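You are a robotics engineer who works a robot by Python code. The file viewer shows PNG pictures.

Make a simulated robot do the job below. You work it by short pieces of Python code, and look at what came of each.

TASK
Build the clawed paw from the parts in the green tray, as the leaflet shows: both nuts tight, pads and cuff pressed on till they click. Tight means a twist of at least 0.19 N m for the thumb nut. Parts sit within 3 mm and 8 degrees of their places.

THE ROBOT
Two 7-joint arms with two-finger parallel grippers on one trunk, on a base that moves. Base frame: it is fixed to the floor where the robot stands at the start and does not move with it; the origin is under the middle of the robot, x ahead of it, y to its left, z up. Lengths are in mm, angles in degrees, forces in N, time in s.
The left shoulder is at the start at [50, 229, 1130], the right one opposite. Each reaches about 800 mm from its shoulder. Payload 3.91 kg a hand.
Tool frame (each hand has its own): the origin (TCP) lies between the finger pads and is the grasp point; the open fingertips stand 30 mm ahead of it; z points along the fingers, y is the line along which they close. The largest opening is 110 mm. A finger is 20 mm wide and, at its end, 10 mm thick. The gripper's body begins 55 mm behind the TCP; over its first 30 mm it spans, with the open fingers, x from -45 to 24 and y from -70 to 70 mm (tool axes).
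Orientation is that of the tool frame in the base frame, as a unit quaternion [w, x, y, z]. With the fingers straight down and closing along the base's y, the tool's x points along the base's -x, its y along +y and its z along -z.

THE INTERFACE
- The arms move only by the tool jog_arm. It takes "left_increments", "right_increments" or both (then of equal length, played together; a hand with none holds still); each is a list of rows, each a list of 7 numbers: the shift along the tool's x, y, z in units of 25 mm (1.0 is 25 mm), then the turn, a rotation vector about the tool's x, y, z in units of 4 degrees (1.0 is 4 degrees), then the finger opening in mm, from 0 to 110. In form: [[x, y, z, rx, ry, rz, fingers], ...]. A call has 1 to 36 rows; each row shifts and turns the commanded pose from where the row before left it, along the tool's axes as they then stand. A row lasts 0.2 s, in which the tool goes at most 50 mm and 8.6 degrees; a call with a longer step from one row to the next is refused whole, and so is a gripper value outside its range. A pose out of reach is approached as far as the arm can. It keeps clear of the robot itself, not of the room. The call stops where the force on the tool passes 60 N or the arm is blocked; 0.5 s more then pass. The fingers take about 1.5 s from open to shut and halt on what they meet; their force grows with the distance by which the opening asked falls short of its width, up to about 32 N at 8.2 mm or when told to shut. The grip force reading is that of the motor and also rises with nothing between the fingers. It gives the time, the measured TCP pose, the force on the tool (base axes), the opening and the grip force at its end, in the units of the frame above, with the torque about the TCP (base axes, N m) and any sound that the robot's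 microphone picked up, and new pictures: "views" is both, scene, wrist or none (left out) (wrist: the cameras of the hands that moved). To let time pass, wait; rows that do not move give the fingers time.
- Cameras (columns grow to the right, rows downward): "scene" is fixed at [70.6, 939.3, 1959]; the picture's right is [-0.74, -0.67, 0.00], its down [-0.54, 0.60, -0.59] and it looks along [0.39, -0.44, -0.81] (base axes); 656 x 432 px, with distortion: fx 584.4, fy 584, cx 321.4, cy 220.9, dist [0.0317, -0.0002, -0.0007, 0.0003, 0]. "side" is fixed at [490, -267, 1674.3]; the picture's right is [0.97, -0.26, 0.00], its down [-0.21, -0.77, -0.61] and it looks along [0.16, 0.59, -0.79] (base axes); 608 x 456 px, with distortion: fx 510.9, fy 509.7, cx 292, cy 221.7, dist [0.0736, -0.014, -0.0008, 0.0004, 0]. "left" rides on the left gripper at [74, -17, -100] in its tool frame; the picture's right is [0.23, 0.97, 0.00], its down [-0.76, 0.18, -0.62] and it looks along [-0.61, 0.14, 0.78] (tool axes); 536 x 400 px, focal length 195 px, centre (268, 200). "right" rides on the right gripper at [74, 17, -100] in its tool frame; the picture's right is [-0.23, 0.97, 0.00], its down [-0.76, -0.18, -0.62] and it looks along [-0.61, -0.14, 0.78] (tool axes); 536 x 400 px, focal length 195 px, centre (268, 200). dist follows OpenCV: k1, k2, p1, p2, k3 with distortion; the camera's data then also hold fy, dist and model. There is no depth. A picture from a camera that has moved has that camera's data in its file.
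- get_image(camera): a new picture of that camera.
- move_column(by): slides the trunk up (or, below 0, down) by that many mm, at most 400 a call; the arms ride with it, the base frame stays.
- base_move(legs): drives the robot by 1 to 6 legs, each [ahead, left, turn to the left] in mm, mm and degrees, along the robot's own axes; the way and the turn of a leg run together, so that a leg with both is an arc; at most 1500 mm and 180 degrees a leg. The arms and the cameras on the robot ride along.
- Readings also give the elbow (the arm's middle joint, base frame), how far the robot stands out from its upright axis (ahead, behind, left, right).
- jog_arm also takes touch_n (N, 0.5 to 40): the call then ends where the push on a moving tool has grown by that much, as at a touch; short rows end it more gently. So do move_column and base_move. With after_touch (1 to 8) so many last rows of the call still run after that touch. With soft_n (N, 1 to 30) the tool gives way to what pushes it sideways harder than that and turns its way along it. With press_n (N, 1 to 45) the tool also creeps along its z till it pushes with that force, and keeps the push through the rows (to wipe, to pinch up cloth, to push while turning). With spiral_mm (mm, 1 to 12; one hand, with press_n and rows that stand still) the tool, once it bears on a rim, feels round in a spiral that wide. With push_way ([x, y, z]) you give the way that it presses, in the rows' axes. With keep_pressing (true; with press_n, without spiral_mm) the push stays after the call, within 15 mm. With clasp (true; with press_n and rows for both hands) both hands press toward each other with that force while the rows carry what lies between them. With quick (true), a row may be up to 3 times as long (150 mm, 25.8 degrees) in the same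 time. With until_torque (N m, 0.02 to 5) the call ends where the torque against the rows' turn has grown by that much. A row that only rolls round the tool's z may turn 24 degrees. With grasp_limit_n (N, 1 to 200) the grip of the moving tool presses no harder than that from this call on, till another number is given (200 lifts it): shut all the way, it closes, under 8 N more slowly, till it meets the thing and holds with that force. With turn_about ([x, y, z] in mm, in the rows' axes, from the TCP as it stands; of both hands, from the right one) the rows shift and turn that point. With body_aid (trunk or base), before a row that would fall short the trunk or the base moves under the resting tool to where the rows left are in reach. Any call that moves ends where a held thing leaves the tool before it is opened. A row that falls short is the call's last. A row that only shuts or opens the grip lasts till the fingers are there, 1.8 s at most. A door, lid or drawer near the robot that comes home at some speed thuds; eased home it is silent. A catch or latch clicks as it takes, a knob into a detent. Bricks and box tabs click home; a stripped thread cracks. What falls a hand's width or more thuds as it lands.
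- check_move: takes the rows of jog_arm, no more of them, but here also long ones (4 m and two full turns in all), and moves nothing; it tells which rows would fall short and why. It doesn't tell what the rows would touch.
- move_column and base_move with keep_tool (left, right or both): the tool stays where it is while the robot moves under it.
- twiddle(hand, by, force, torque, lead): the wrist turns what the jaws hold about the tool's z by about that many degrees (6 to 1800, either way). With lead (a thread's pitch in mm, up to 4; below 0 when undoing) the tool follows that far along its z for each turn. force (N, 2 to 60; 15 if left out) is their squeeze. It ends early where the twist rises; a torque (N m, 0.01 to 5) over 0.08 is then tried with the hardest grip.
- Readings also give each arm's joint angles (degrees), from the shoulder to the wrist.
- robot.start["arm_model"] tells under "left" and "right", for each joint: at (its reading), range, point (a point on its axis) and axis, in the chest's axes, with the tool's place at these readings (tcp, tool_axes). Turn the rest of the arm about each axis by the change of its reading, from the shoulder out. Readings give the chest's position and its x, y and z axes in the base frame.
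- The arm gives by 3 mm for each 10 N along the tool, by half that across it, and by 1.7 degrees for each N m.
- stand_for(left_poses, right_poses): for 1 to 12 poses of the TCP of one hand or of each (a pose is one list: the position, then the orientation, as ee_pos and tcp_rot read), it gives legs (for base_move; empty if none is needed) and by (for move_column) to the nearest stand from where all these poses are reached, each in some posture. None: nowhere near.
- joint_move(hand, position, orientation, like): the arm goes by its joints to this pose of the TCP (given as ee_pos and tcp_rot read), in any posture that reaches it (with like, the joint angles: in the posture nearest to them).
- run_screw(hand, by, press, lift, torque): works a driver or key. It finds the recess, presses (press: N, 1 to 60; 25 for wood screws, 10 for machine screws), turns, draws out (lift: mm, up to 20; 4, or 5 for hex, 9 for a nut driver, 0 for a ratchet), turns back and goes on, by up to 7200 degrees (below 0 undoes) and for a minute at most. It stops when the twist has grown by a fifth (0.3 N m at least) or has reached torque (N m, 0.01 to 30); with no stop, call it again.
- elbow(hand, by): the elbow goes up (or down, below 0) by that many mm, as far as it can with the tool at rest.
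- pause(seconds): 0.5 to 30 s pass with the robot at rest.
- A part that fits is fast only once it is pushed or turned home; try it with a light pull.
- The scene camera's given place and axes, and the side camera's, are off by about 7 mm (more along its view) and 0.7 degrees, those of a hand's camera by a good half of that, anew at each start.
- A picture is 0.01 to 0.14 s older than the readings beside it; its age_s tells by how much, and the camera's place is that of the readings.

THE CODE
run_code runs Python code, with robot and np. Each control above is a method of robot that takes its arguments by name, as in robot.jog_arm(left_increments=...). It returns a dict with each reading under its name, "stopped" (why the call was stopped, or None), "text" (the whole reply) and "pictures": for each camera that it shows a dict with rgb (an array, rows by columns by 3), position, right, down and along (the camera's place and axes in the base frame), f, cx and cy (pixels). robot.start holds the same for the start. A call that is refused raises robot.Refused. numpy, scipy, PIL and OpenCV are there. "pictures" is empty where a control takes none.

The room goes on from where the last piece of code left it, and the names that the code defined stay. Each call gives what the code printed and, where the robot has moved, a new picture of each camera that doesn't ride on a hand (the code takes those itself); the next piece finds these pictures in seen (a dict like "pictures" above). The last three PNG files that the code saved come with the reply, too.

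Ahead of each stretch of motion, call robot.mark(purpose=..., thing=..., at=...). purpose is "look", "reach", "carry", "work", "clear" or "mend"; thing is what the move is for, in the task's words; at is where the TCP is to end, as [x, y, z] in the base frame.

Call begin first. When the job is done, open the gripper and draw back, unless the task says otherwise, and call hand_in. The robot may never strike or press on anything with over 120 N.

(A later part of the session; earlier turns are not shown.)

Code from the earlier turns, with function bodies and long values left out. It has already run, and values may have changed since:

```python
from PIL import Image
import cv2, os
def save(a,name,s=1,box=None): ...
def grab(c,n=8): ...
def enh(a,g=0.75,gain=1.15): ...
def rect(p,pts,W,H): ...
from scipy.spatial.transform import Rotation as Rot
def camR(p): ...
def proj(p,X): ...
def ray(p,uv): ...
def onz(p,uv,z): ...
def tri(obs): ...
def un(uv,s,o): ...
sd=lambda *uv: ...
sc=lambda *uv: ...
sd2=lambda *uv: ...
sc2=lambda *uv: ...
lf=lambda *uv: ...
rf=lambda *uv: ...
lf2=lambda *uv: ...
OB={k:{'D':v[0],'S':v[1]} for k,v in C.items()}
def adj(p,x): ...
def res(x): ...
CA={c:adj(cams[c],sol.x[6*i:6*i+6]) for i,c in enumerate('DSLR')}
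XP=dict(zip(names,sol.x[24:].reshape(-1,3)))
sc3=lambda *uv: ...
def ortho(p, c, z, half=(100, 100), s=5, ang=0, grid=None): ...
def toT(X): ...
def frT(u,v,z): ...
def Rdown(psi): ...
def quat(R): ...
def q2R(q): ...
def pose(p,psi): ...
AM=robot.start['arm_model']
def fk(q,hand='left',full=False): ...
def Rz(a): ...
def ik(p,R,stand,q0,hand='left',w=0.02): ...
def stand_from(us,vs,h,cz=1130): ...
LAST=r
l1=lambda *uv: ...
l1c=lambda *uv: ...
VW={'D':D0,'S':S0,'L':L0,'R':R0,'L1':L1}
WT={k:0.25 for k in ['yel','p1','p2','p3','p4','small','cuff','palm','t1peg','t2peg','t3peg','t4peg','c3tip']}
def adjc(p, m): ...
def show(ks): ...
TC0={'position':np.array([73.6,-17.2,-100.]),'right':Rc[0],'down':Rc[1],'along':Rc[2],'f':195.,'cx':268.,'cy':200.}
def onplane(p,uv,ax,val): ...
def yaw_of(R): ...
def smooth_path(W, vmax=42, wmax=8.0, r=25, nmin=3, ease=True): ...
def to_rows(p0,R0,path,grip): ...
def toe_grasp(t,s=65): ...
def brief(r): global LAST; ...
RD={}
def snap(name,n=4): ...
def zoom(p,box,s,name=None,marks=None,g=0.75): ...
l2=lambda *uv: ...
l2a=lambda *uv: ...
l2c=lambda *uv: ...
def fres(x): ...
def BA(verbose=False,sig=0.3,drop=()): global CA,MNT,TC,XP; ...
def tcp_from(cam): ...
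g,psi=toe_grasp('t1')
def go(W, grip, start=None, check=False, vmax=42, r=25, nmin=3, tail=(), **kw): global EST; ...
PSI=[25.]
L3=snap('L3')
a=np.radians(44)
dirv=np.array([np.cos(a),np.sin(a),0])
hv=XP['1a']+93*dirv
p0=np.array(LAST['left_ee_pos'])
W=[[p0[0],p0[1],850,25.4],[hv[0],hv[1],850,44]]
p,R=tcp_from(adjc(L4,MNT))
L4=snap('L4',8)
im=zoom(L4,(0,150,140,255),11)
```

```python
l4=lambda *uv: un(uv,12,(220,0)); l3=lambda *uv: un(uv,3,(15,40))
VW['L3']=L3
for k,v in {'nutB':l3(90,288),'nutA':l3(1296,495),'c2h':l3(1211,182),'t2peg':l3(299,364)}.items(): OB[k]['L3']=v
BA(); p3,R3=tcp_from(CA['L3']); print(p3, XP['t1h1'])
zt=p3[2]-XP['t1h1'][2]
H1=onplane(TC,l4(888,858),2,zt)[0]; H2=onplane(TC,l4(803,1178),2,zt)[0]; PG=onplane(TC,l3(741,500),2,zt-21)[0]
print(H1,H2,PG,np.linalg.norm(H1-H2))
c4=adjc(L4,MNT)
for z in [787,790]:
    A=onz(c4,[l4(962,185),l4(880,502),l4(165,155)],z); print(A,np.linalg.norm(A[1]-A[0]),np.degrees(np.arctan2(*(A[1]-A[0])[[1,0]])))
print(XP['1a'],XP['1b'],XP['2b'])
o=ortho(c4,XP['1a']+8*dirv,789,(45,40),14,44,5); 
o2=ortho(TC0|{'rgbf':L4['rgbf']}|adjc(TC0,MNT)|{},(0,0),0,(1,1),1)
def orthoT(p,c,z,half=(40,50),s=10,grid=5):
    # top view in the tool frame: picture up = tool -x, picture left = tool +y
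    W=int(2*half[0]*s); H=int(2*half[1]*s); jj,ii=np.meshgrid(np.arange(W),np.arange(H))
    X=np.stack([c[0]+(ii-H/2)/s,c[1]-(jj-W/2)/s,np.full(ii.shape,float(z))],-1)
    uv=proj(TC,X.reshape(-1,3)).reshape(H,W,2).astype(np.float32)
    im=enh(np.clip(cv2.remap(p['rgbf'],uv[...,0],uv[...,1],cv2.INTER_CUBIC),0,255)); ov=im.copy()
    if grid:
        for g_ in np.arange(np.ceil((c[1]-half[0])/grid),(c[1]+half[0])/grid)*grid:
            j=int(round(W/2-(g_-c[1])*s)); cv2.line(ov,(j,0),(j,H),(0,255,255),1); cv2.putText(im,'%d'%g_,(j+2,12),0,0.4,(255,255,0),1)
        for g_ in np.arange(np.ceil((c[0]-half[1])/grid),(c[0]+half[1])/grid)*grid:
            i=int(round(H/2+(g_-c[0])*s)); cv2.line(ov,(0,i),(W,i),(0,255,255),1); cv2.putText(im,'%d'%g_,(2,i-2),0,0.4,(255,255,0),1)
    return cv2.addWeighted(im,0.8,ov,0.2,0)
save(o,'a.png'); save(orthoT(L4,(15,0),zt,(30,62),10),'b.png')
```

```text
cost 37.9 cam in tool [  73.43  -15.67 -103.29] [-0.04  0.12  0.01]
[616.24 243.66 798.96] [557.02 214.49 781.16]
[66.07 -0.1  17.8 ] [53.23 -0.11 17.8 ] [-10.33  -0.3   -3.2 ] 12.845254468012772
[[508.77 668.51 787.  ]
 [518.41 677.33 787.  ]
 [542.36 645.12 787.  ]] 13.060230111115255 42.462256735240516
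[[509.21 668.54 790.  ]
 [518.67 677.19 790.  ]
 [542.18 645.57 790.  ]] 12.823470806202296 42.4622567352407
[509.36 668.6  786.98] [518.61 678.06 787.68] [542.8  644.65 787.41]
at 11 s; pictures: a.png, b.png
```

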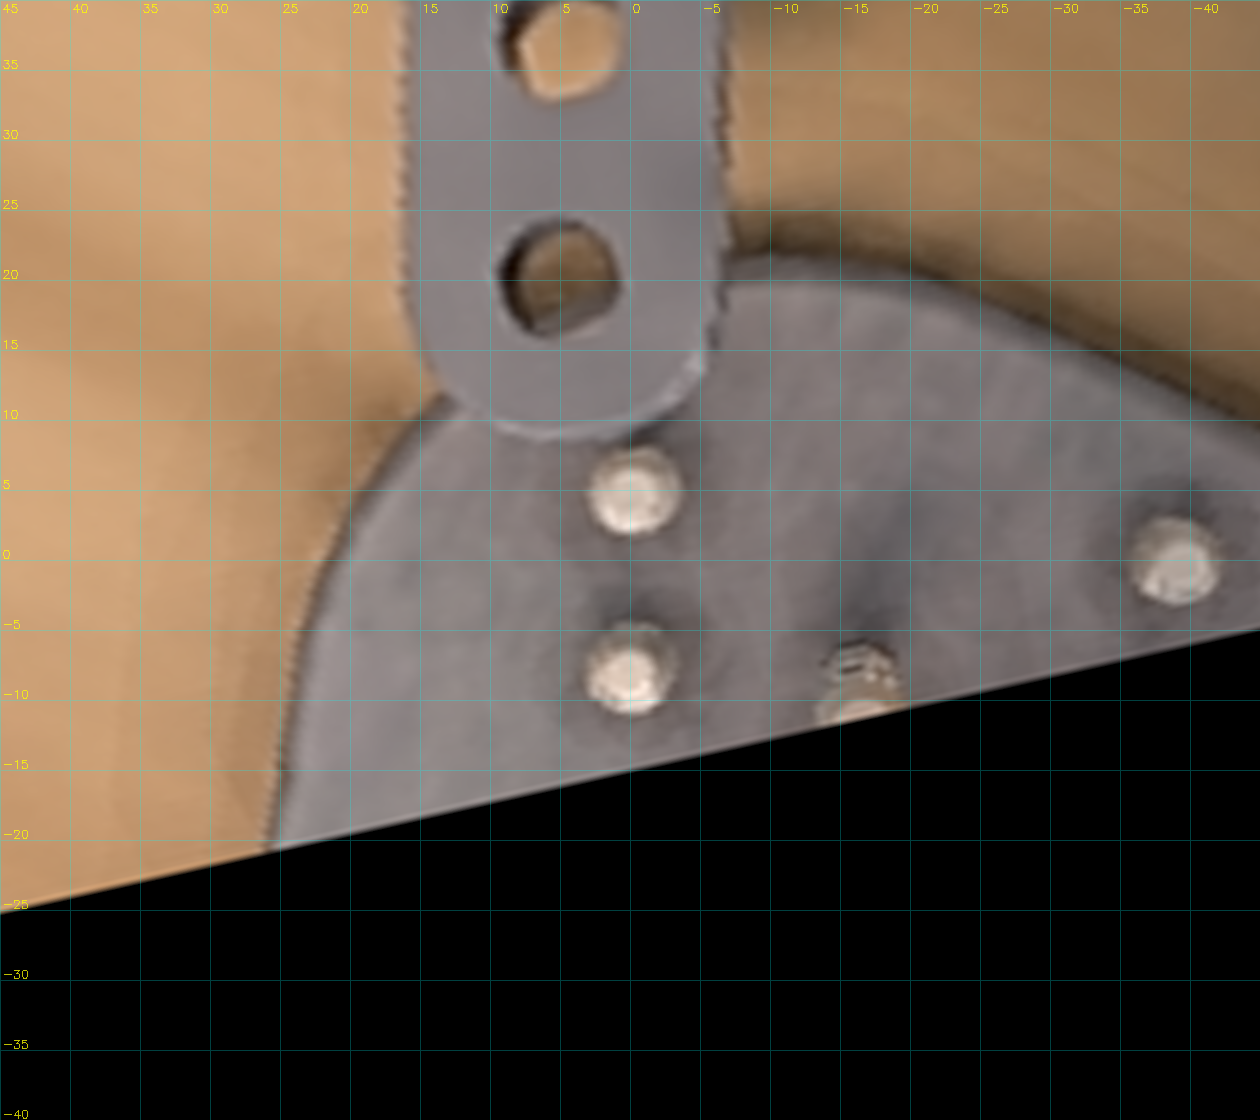

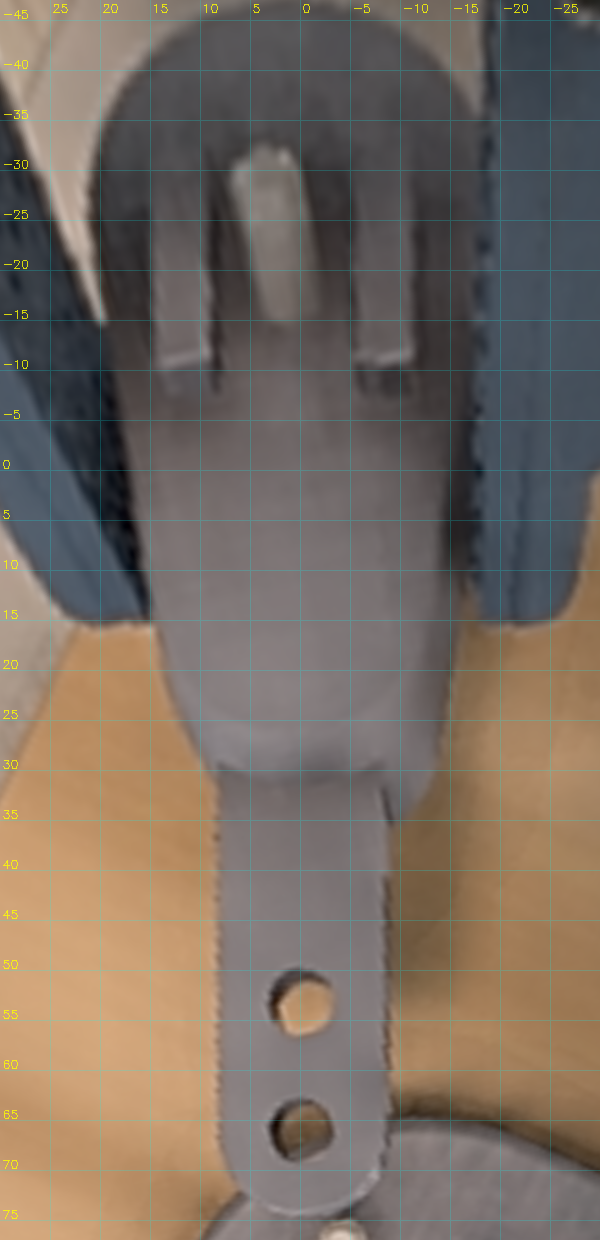

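```python
def rel_rows(R,W,grip,vmax=15,r=8,nmin=3,ease=True):
    # W: waypoints [dx,dy,dz,dpsi] in base axes from where the hand is; tilt left alone
    path=smooth_path([[0,0,0,0]]+[list(w) for w in W],vmax=vmax,r=r,nmin=nmin,ease=ease)
    rows=[]; p=np.zeros(3); Rk=R.copy()
    for i,w in enumerate(path):
        Rn=Rz(w[3])@R; g_=grip[i] if hasattr(grip,'__len__') else grip
        rows.append([float(v) for v in np.r_[Rk.T@(w[:3]-p)/25,Rot.from_matrix(Rk.T@Rn).as_rotvec(degrees=True)/4,g_]]); p=w[:3]; Rk=Rn
    return rows
def rel(W,grip,vmax=15,r=8,nmin=3,tail=(),head=(),ease=True,**kw):
    rows=[list(t) for t in head]+rel_rows(q2R(LAST['left_tcp_rot']),W,grip,vmax,r,nmin,ease)+[list(t) for t in tail]
    PSI[0]+=W[-1][3]
    return brief(robot.jog_arm(left_increments=rows,views='none',**kw))
def wrap(a): return (a+180)%360-180
def delta(cam,Ht,target,dpsi=0):
    # shift of the TCP that brings tool point Ht over the target, after turning by dpsi
    p,R=tcp_from(cam); return np.array(target)-(p+Rz(dpsi)@R@Ht)
p,R=tcp_from(c4)
A=onz(c4,[l4(962,185),l4(880,502)],789.5)
dpsi=wrap(42.6-yaw_of(R)); d=delta(c4,(H1+H2)/2,A.mean(0)+[0,0,10.5],dpsi); print(d,dpsi)
r=rel([[d[0],d[1],d[2]*0.6,dpsi],[*d,dpsi]],0,vmax=12)
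L5=snap('L5',6)
zoom(L5,(200,10,340,125),10,'a.png'); save(enh(L5['rgb']),'b.png',2)
p,R=tcp_from(adjc(L5,MNT)); print(p,yaw_of(R),np.degrees(R[:2,2]))
```

```text
[-17.89 -18.28 -31.35] -0.8907485948877252
t 12.2 p [559.9, 714.3, 817.2] psi 43.18 tilt [ 0.15 -0.06] F [-0.4, 0.0, -1.2] T [0.0, -0.01, -0.02] w 35.2 gf 31.9 q [19.1, 105.7, -75.5, 68.7, 134.4, -49.3, 1.8] el [390.1, 546.1, 1190.0] cz 1129.5 | stop: None | left joints allow a turn about the tool's z of: [180.0, -180.0]
L5 cam in tool [  73.71  -16.83 -100.54]
[559.75 714.31 817.71] 43.04093113359586 [ 0.17 -0.11]
at 12 s; pictures: scene, side, a.png, b.png
```

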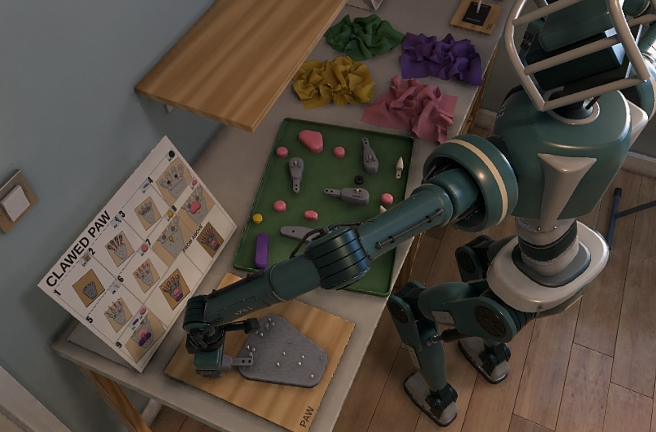

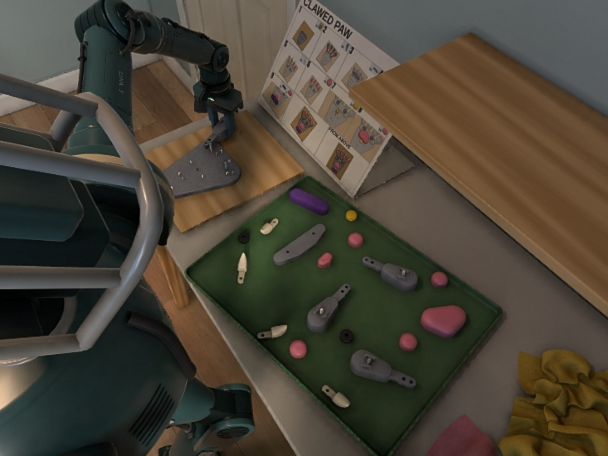

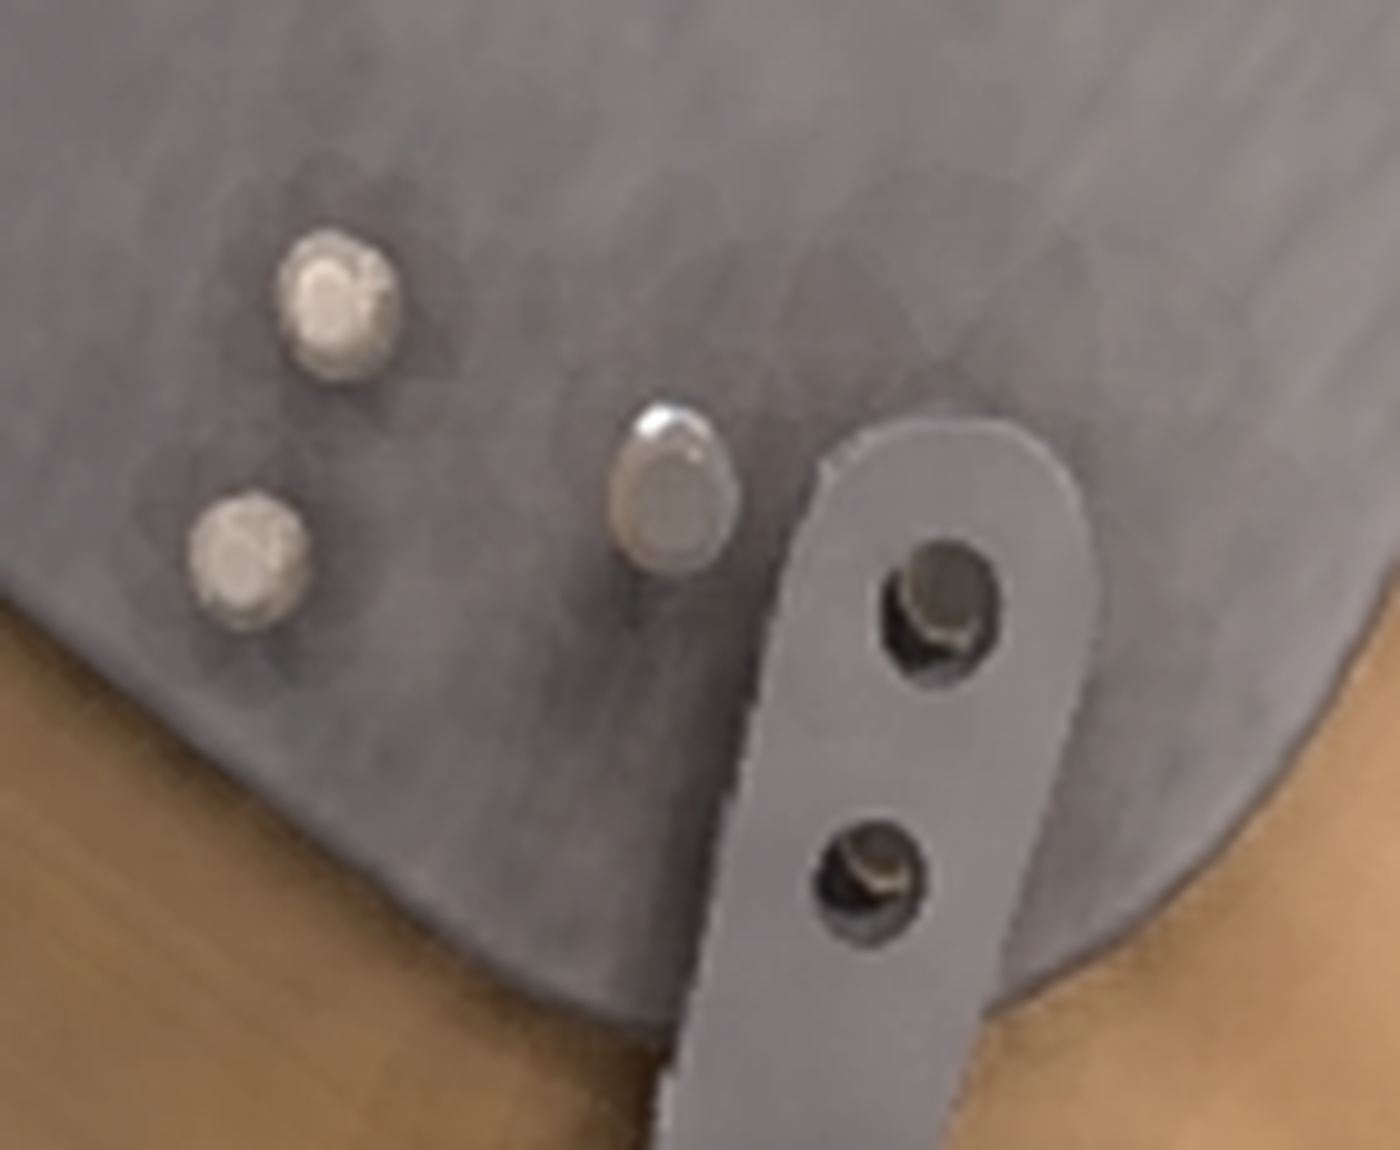

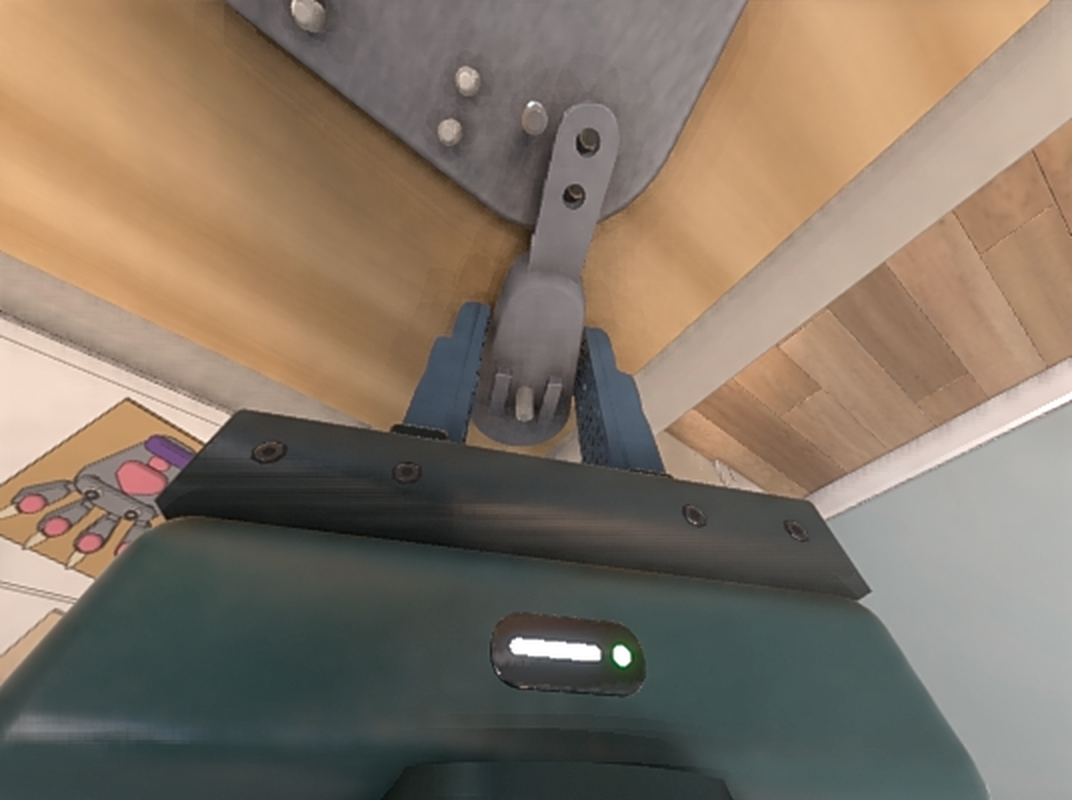

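```python
l5=lambda *uv: un(uv,10,(200,10))
VW['L4']=L4; VW['L5']=L5
OB['P1a']={'L4':l4(962,185),'L5':l5(945,585)}; OB['P1b']={'L4':l4(880,502),'L5':l5(882,850)}; OB['P2b']={'L4':l4(165,155),'L5':l5(243,563)}
WT[('P1a','L5')]=0.4; WT[('P1b','L5')]=0.4
c5=adjc(L5,MNT)
for k in ['P1a','P1b','P2b']:
    print(k,onz(c4,OB[k]['L4'],789.5),onz(c5,OB[k]['L5'],789.5),tri([(c4,OB[k]['L4']),(c5,OB[k]['L5'])]))
print(onplane(TC,[l5(945,585),l5(882,850)],2,28.2), onplane(TC,[l5(940,614),l5(870,884)],2,17.8))
print(onz(c5,[l5(328,297),un((305,10),2,(0,0))],789.5),onz(c5,l5(673,500),811))
save(orthoT(L5,(65,-15),28.2,(40,30),16,2.5),'a.png')
```

```text
P1a [[509.14 668.53 789.5 ]] [[510.24 669.42 789.5 ]] (array([510.48, 668.49, 797.75]), [0.32329069486556855, 0.35563734325664187])
P1b [[518.62 677.21 789.5 ]] [[519.85 678.95 789.5 ]] (array([519.58, 676.73, 800.65]), [0.03359329111794087, 0.03679772813710819])
P2b [[542.21 645.49 789.5 ]] [[542.26 646.82 789.5 ]] (array([541.62, 646.64, 794.37]), [0.9516098992159078, 1.0212679870218653])
[[66.85  1.07 28.2 ]
 [53.32  1.49 28.2 ]] [[66.11 -0.12 17.8 ]
 [53.12 -0.03 17.8 ]]
[[530.89 640.66 789.5 ]
 [554.58 609.4  789.5 ]] [[520.05 656.96 811.  ]]
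at 12 s; pictures: a.png
```

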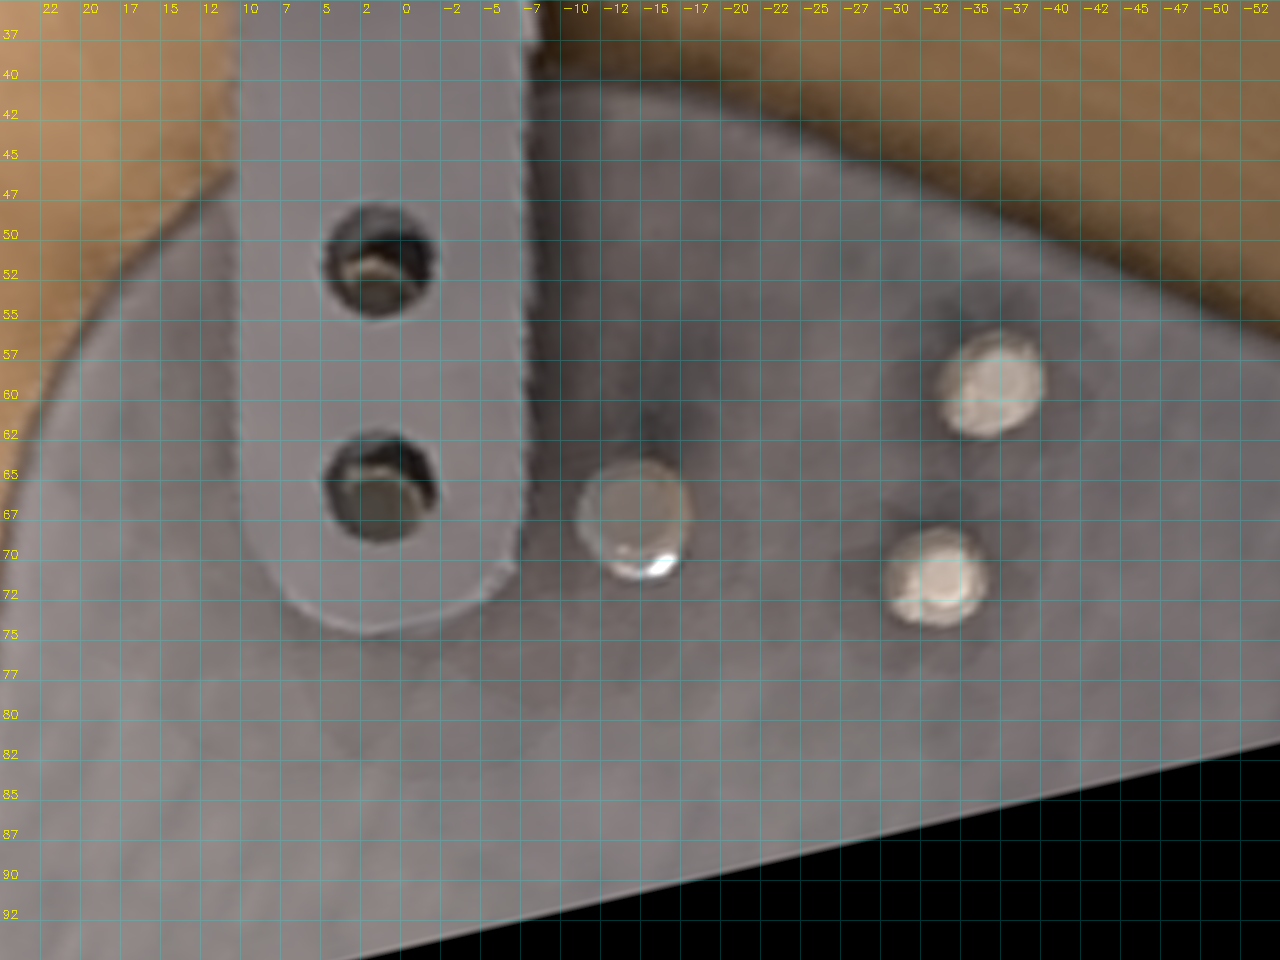

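```python
def trel(v,dpsi=0):
    R=q2R(LAST['left_tcp_rot']); return list(R@np.array(v,float))+[dpsi]
r=rel([trel([0.9,1.5,4.0])],0,nmin=2,ease=False)
L6=snap('L6',6)
p,R=tcp_from(adjc(L6,MNT)); print(p,yaw_of(R),np.degrees(R[:2,2]))
save(orthoT(L6,(65,-15),24.2,(40,30),16,2.5),'a.png')
```

```text
t 12.8 p [557.3, 714.6, 813.0] psi 43.18 tilt [ 0.04 -0.11] F [0.2, 0.5, -0.4] T [-0.02, 0.02, 0.0] w 35.2 gf 31.9 q [19.2, 105.4, -76.3, 68.4, 134.9, -48.8, 1.3] el [390.0, 545.8, 1190.1] cz 1129.5 | stop: None | left joints allow a turn about the tool's z of: [180.0, -180.0]
L6 cam in tool [  74.67  -17.14 -100.91]
[556.71 713.88 813.99] 43.029659035796655 [ 0.08 -0.06]
at 13 s; pictures: scene, side, a.png
```

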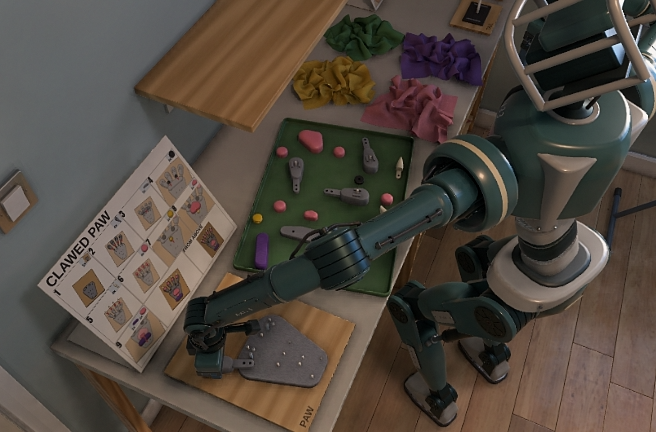

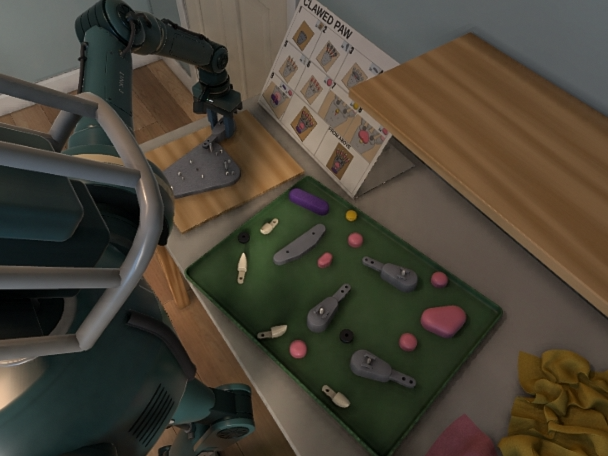

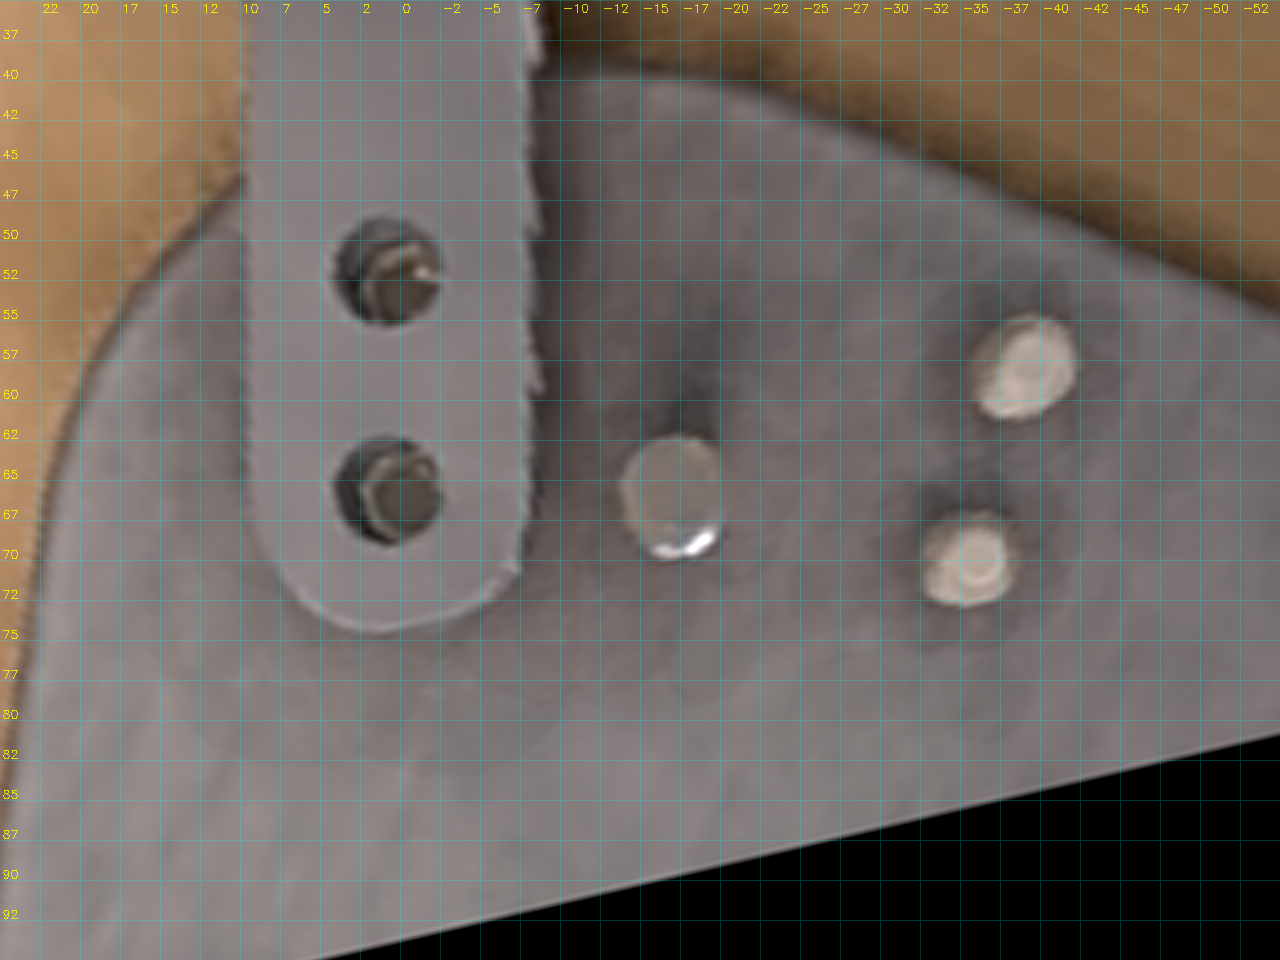

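```python
def down(n,step,grip=0,touch=4,dx=0,dy=0,**kw):
    rows=[[(dx if i==0 else 0)/25,(dy if i==0 else 0)/25,step/25,0,0,0,grip] for i in range(n)]
    return brief(robot.jog_arm(left_increments=rows,touch_n=touch,views='none',**kw))
r=down(7,2.0,touch=5)
L7=snap('L7',4)
p,R=tcp_from(adjc(L7,MNT)); print(p,yaw_of(R),np.degrees(R[:2,2]))
zoom(L7,(170,10,370,230),6,'a.png');
```

```text
t 14.6 p [558.4, 715.0, 805.8] psi 43.18 tilt [0.21 0.08] F [0.4, -0.4, 1.6] T [0.06, 0.01, 0.06] w 35.2 gf 33.0 q [19.2, 104.4, -76.7, 67.7, 134.8, -48.1, 1.2] el [395.2, 548.6, 1183.4] cz 1129.5 | stop: stopped in row 6 (left hand): the force on the tool changed by as much as was asked; the commanded pose now lies on the row's line, as far along as the tool got | left joints allow a turn about the tool's z of: [180.0, -180.0] / stopped in row 6 (left hand): the force on the tool changed by as much as was asked; the commanded pose now lies on the row's line, as far along as the tool got
L7 cam in tool [  73.3   -17.   -101.05]
[558.49 715.45 806.92] 43.066219316731924 [0.15 0.19]
at 15 s; pictures: scene, side, a.png
```

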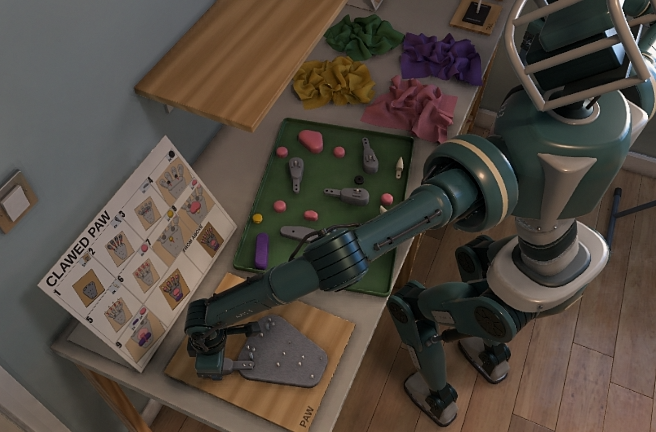

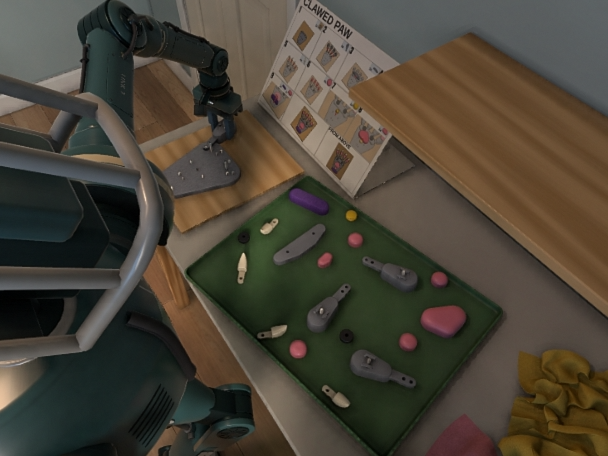

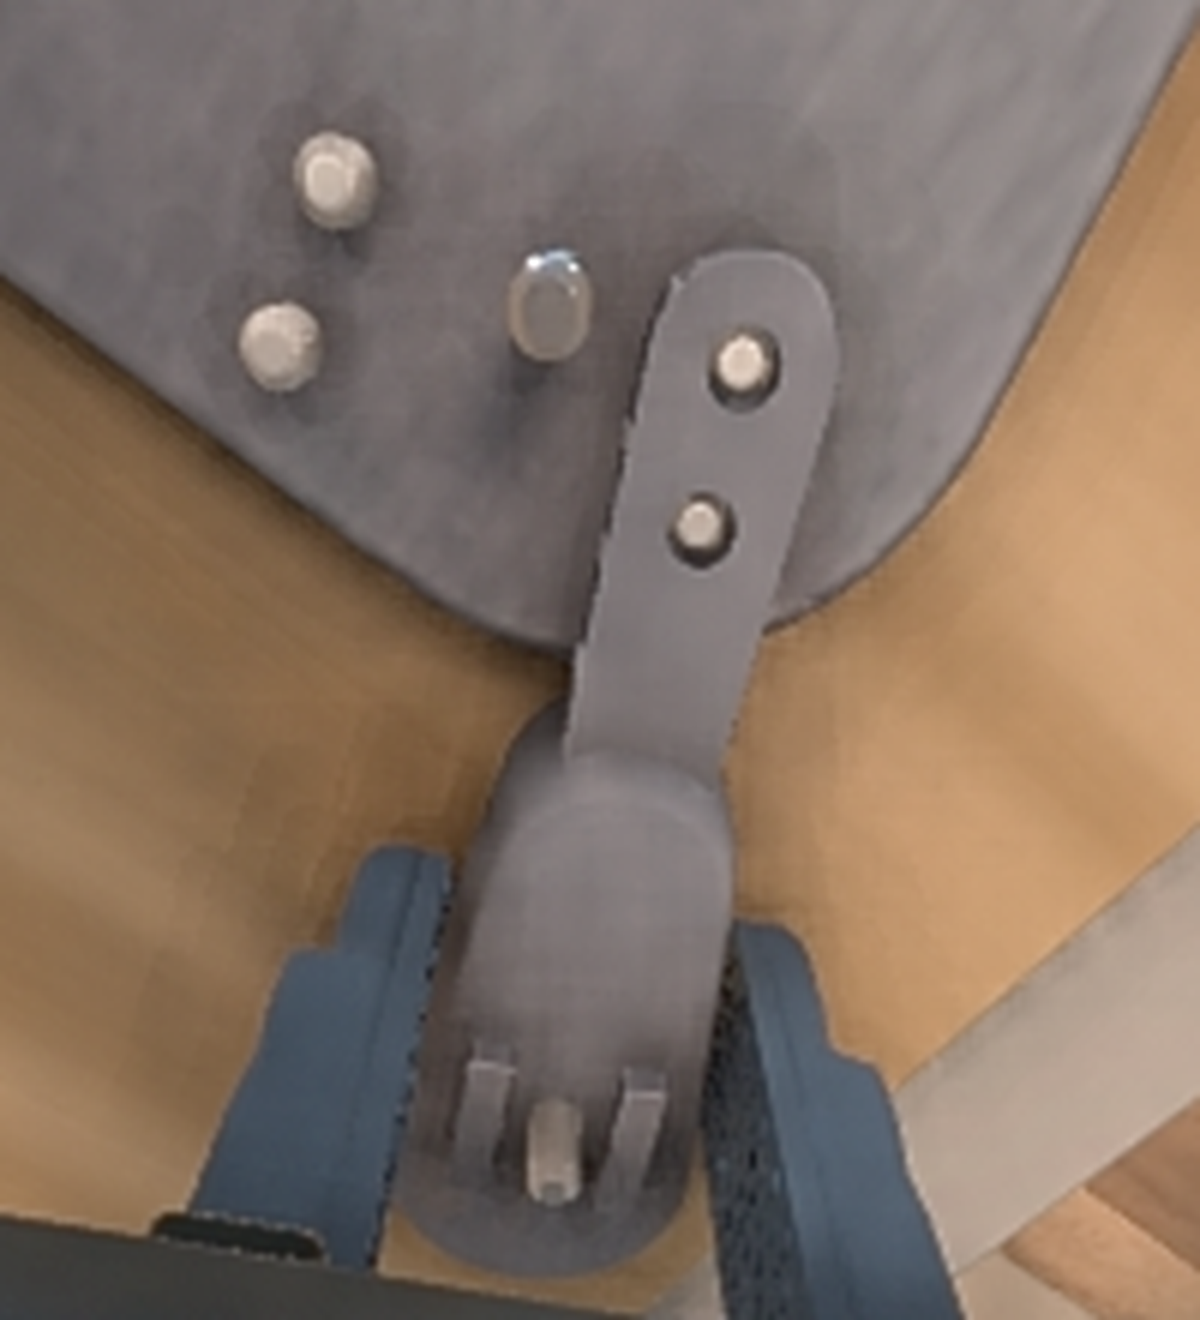

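```python
robot.mark(purpose='work',thing='first toe',at=[558,715,805])
r=brief(robot.jog_arm(left_increments=[[0,0,0,0,0,0,0]]*3,press_n=7,views='none'))
L8=snap('L8',4)
p,R=tcp_from(adjc(L8,MNT)); print(p,yaw_of(R),np.degrees(R[:2,2]))
save(np.hstack([zoom(L7,(200,30,330,130),6),zoom(L8,(200,30,330,130),6)]),'a.png')
```

```text
t 15.3 p [558.1, 714.8, 805.8] psi 43.07 tilt [0.17 0.19] F [1.2, 0.4, 5.8] T [0.04, 0.05, 0.02] w 35.2 gf 32.6 q [19.2, 104.4, -76.7, 67.8, 134.8, -48.0, 1.2] el [395.2, 548.6, 1183.4] cz 1129.6 | stop: None | left joints allow a turn about the tool's z of: [180.0, -180.0]
L8 cam in tool [  73.19  -17.09 -101.03]
[558.29 715.23 806.87] 43.05876070802184 [0.15 0.24]
at 15 s; pictures: scene, side, a.png
```

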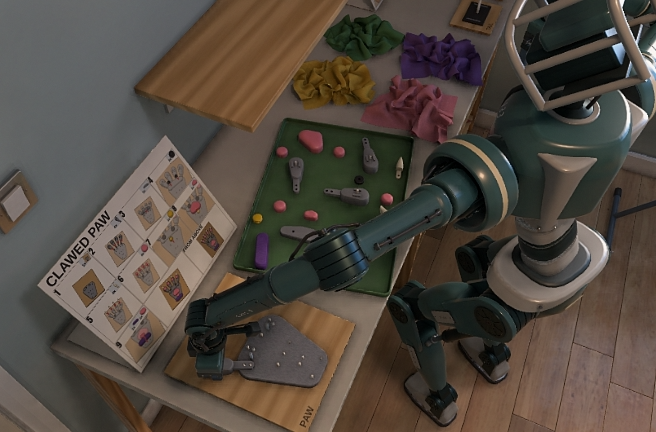

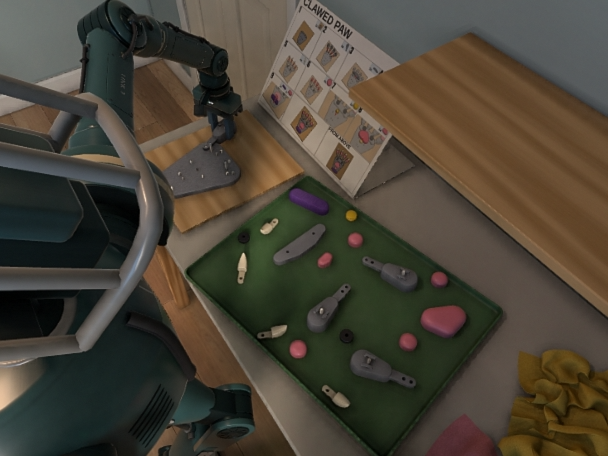

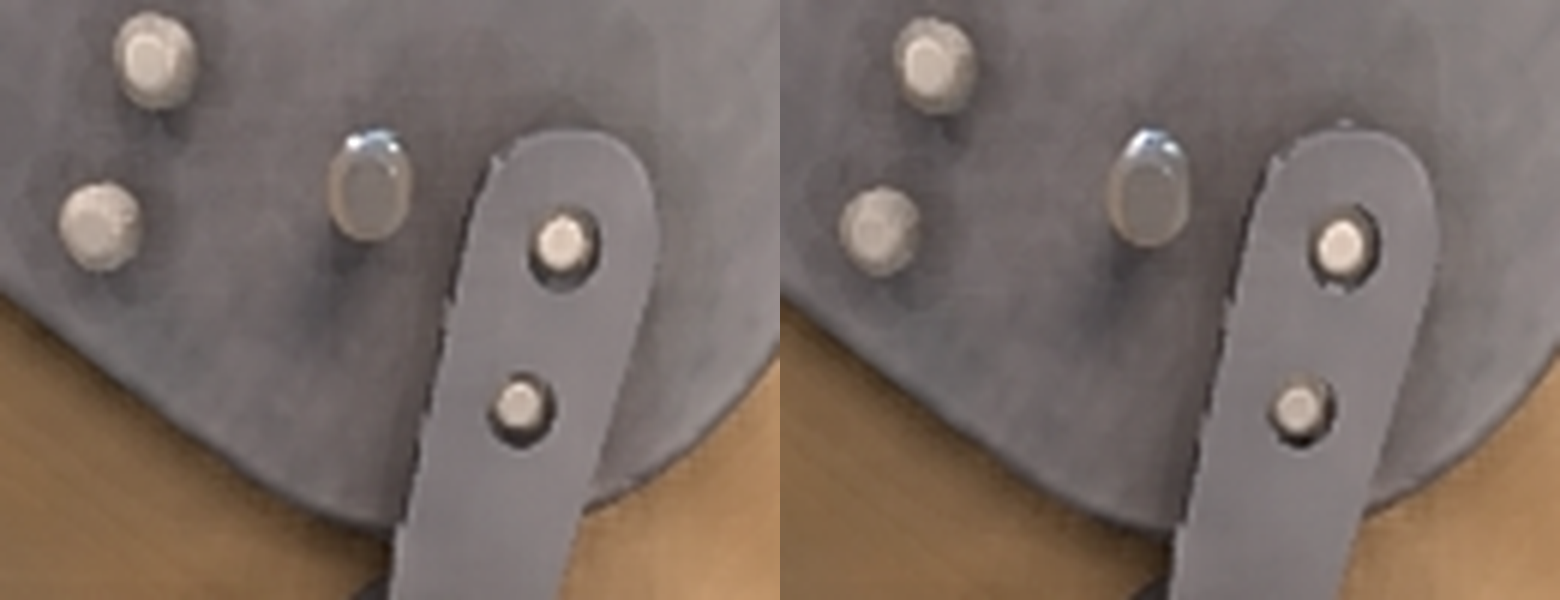

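```python
robot.mark(purpose='clear',thing='first toe',at=[558,715,852])
r=rel([[0,0,46,0]],50,vmax=20,head=[[0,0,0,0,0,0,50]])
L9=snap('L9',6)
robot.mark(purpose='reach',thing='second toe',at=[826,210,799])
r=brief(robot.elbow(hand='left',by=-150))
save(enh(L9['rgb']),'a.png',3)
```

```text
t 17.1 p [555.6, 714.6, 849.9] psi 43.07 tilt [0.28 0.23] F [-0.7, 0.1, -0.5] T [0.01, -0.01, 0.0] w 50.3 gf 0.0 q [20.1, 110.1, -74.8, 71.3, 134.4, -51.6, 2.0] el [379.6, 545.1, 1213.5] cz 1129.5 | stop: None | left joints allow a turn about the tool's z of: [180.0, -180.0]
L9 cam in tool [ 73.14 -17.45 -99.86]
t 20.0 p [556.7, 715.9, 848.8] psi 42.96 tilt [-0.06 -0.15] F [0.3, 0.5, -0.9] T [-0.02, -0.01, 0.01] w 50.3 gf 0.0 q [117.8, 114.8, -116.3, 70.7, 79.7, -85.8, 12.5] el [309.3, 546.7, 1065.5] cz 1127.6 | stop: None |
at 20 s; pictures: scene, side, a.png
```

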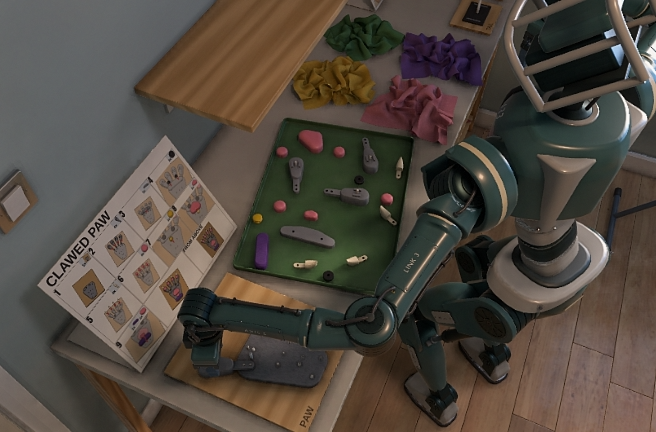

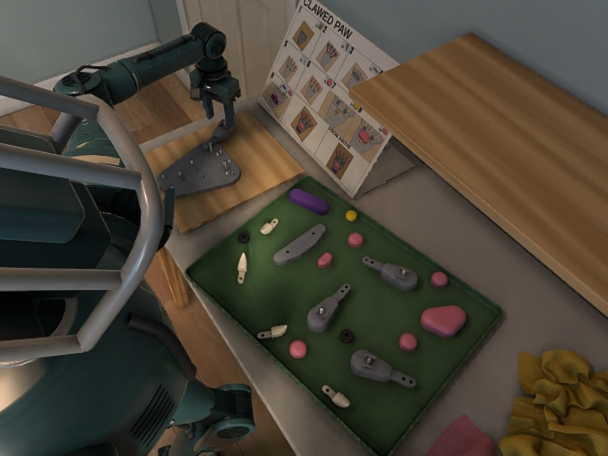

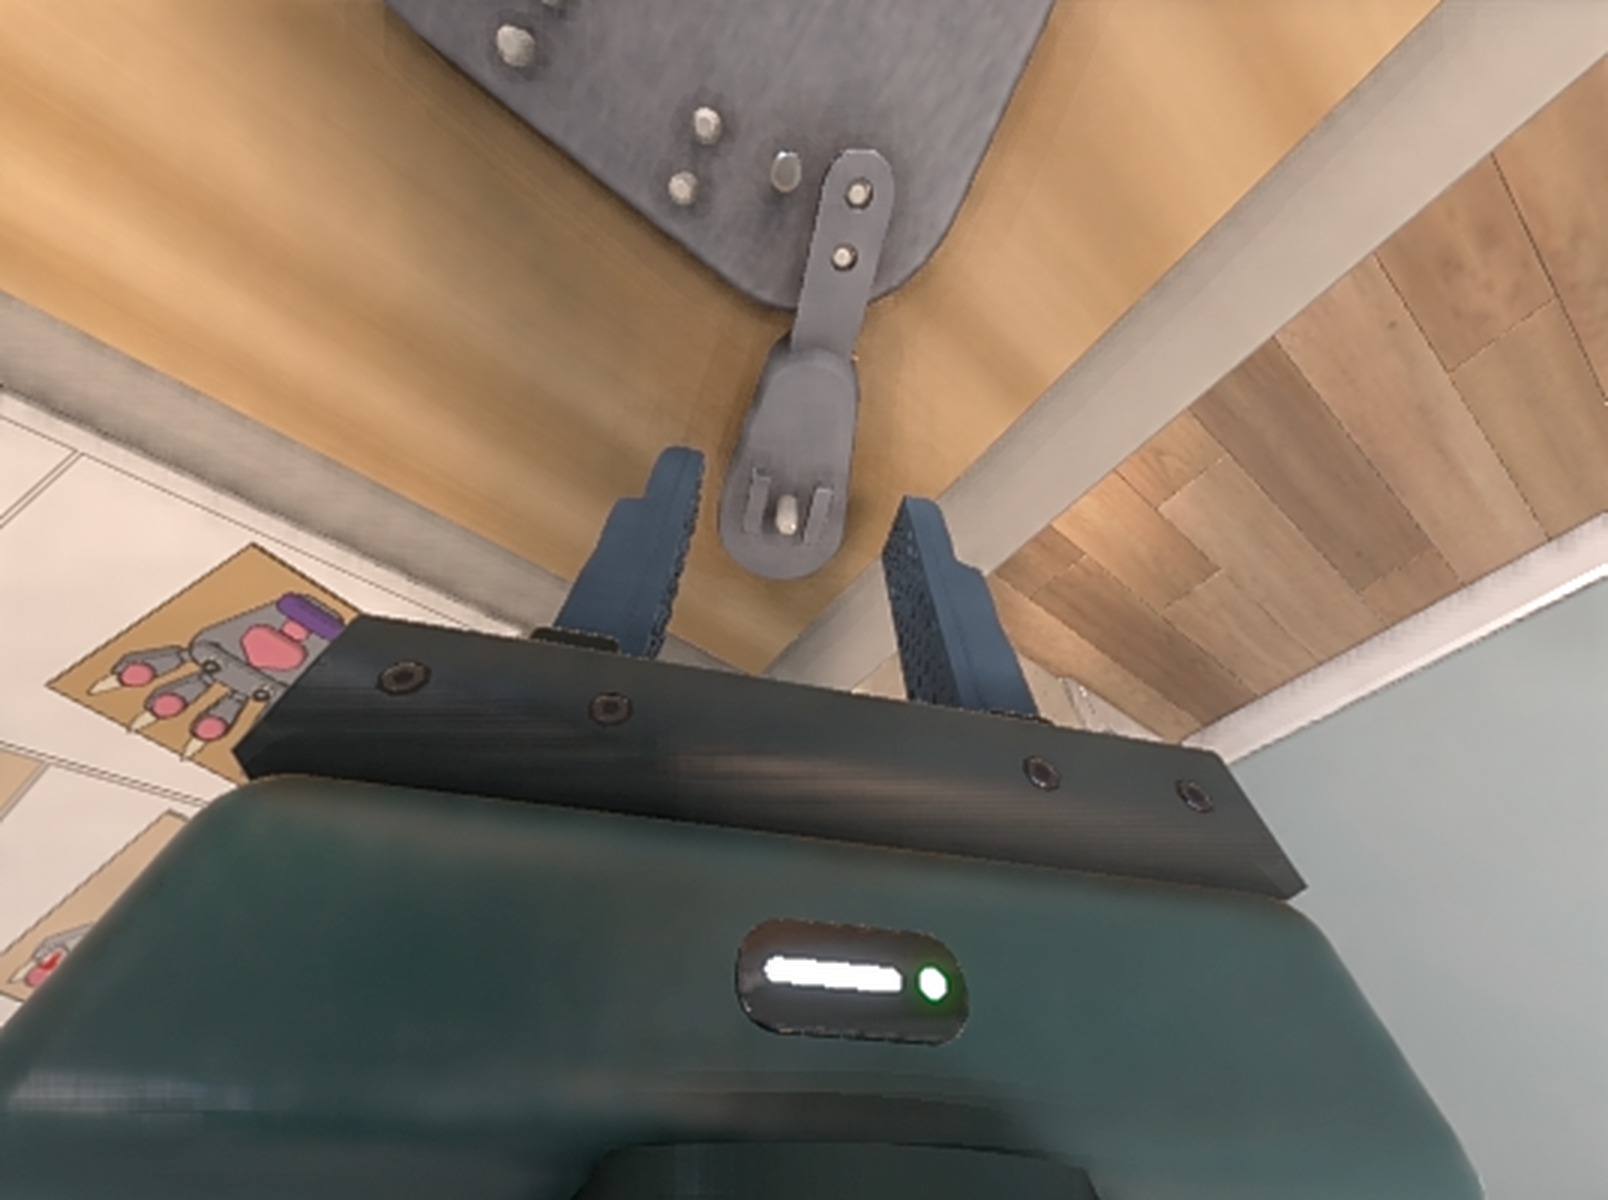

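```python
def chest():
    return np.array(LAST['chest position']),np.array(LAST['chest axes']).T
print(LAST['chest position'],LAST['chest axes'],LAST['robot x, y, heading'])
CP=np.array([260.5,29.5,1129.7]); CR=Rz(-10.35)
def fkw(q):
    P,R,pts=fk(q,full=True); return CP+CR@P,CR@R,[CP+CR@x for x in pts]
for nm in ['L2','L3','L4','L5','L6','L7','L9']:
    rd=RD[nm]['read']; P_,R_,_=fkw(rd['left_joint angles']); print(nm,P_-rd['left_ee_pos'],P_-tcp_from(adjc(RD[nm],MNT))[0],yaw_of(R_),np.degrees(R_[:2,2]))
def sim(q,path,Wt=np.ones(7)):
    q=np.array(q,float); lo,hi=np.array(AM['left']['range']).T
    P0,R0_,_=fkw(q); prev=np.r_[P0,path[0][3]]; out=[]
    for w in path:
        for it in range(4):
            P,R,_=fkw(q); e=np.r_[w[:3]-P,Rot.from_matrix(Rdown(w[3])@R.T).as_rotvec()*200]
            J=np.zeros((6,7))
            for j in range(7):
                dq=q.copy(); dq[j]+=0.01; P2,R2,_=fkw(dq); J[:,j]=np.r_[P2-P,Rot.from_matrix(R2@R.T).as_rotvec()*200]/0.01
            dq=J.T@np.linalg.solve(J@J.T+0.01*np.eye(6),e); dq*=min(1,8/np.abs(dq).max()); q=np.clip(q+dq,lo,hi)
        out.append(q.copy())
    return np.array(out)
rd=RD['L3']['read']
pth=smooth_path([[*rd['left_ee_pos'],25.4],[616,244,850,25.4],[576,733,850,44]],vmax=10,r=35)
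print(sim(rd['left_joint angles'],pth)[-1],RD['L4']['read']['left_joint angles'])
g,psi=toe_grasp('t3'); print(g,psi,toT(g))
pth=smooth_path([[*LAST['left_ee_pos'],43],[*frT(80,100,850),0],[g[0],g[1],835,psi]],vmax=10,r=100)
qs=sim(LAST['left_joint angles'],pth)
for q in qs[::8].tolist()+[qs[-1]]: print(np.round(q),toT(fkw(q)[2][3]),toT(fkw(q)[2][5]))
```

```text
[261.1, 29.7, 1127.6] [[0.9836, -0.1806, 0.0], [0.1806, 0.9836, 0.0], [0.0, 0.0, 1.0]] [259.2, 31.0, -10.2]
L2 [-1.24  0.43  0.22] [-1.55  0.89 -0.21] 25.643703748015383 [-0.04 -0.39]
L3 [-1.35 -0.25  0.3 ] [-1.39  0.44 -0.04] 25.50701966584132 [0.09 0.27]
L4 [-1.41  0.71  1.07] [-1.26  1.17  0.76] 43.69594283767616 [ 0.21 -0.15]
L5 [-1.45 -0.66  1.05] [-1.29 -0.68  0.54] 43.127053243765396 [ 0.18 -0.11]
L6 [-1.63  0.41  1.69] [-1.04  1.13  0.7 ] 43.221819238674 [ 0.15 -0.05]
L7 [-2.48  0.81  1.69] [-2.56  0.36  0.57] 43.19746505562227 [0.21 0.16]
L9 [-0.49  0.66  0.52] [-0.91  0.63  0.76] 43.154623658729996 [0.26 0.13]
[ 16.58 105.02 -68.03  61.7  133.25 -57.04   1.41] [18.8, 105.1, -69.7, 62.0, 132.8, -57.1, 1.1]
[824.37 210.41 781.77] -45.021551530779135 [ 184.08 -156.47  781.77]
[ 118.  115. -117.   71.   80.  -85.   13.] [-197.47  327.43 1068.45] [  91.46  405.06 1038.81]
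[ 116.  117. -118.   89.   78.  -86.   17.] [-210.89  328.99 1065.38] [  88.59  328.97 1039.11]
[ 116.  115. -121.  102.   78.  -85.   21.] [-203.13  328.49 1068.72] [  85.63  250.12 1039.42]
[ 116.  109. -126.  111.   78.  -83.   26.] [-172.13  323.86 1080.75] [  83.6   171.26 1039.59]
[ 117.   96. -133.  115.   81.  -77.   29.] [-110.35  303.14 1110.69] [  92.     92.91 1038.3 ]
[ 113.   77. -135.  111.   87.  -68.   28.] [ -37.51  250.5  1149.46] [ 113.82   17.24 1035.13]
[ 107.   61. -131.  101.   94.  -63.   20.] [  15.08  179.82 1166.57] [ 143.28  -55.84 1030.88]
[ 102.   46. -127.   88.  100.  -62.    7.] [  45.23  106.59 1163.14] [ 172.92 -128.85 1026.61]
[  99.   41. -125.   82.  102.  -63.    1.] [  51.75   78.54 1157.88] [ 184.11 -156.42 1025.  ]
at 20 s; pictures: none, as the robot has not moved
```

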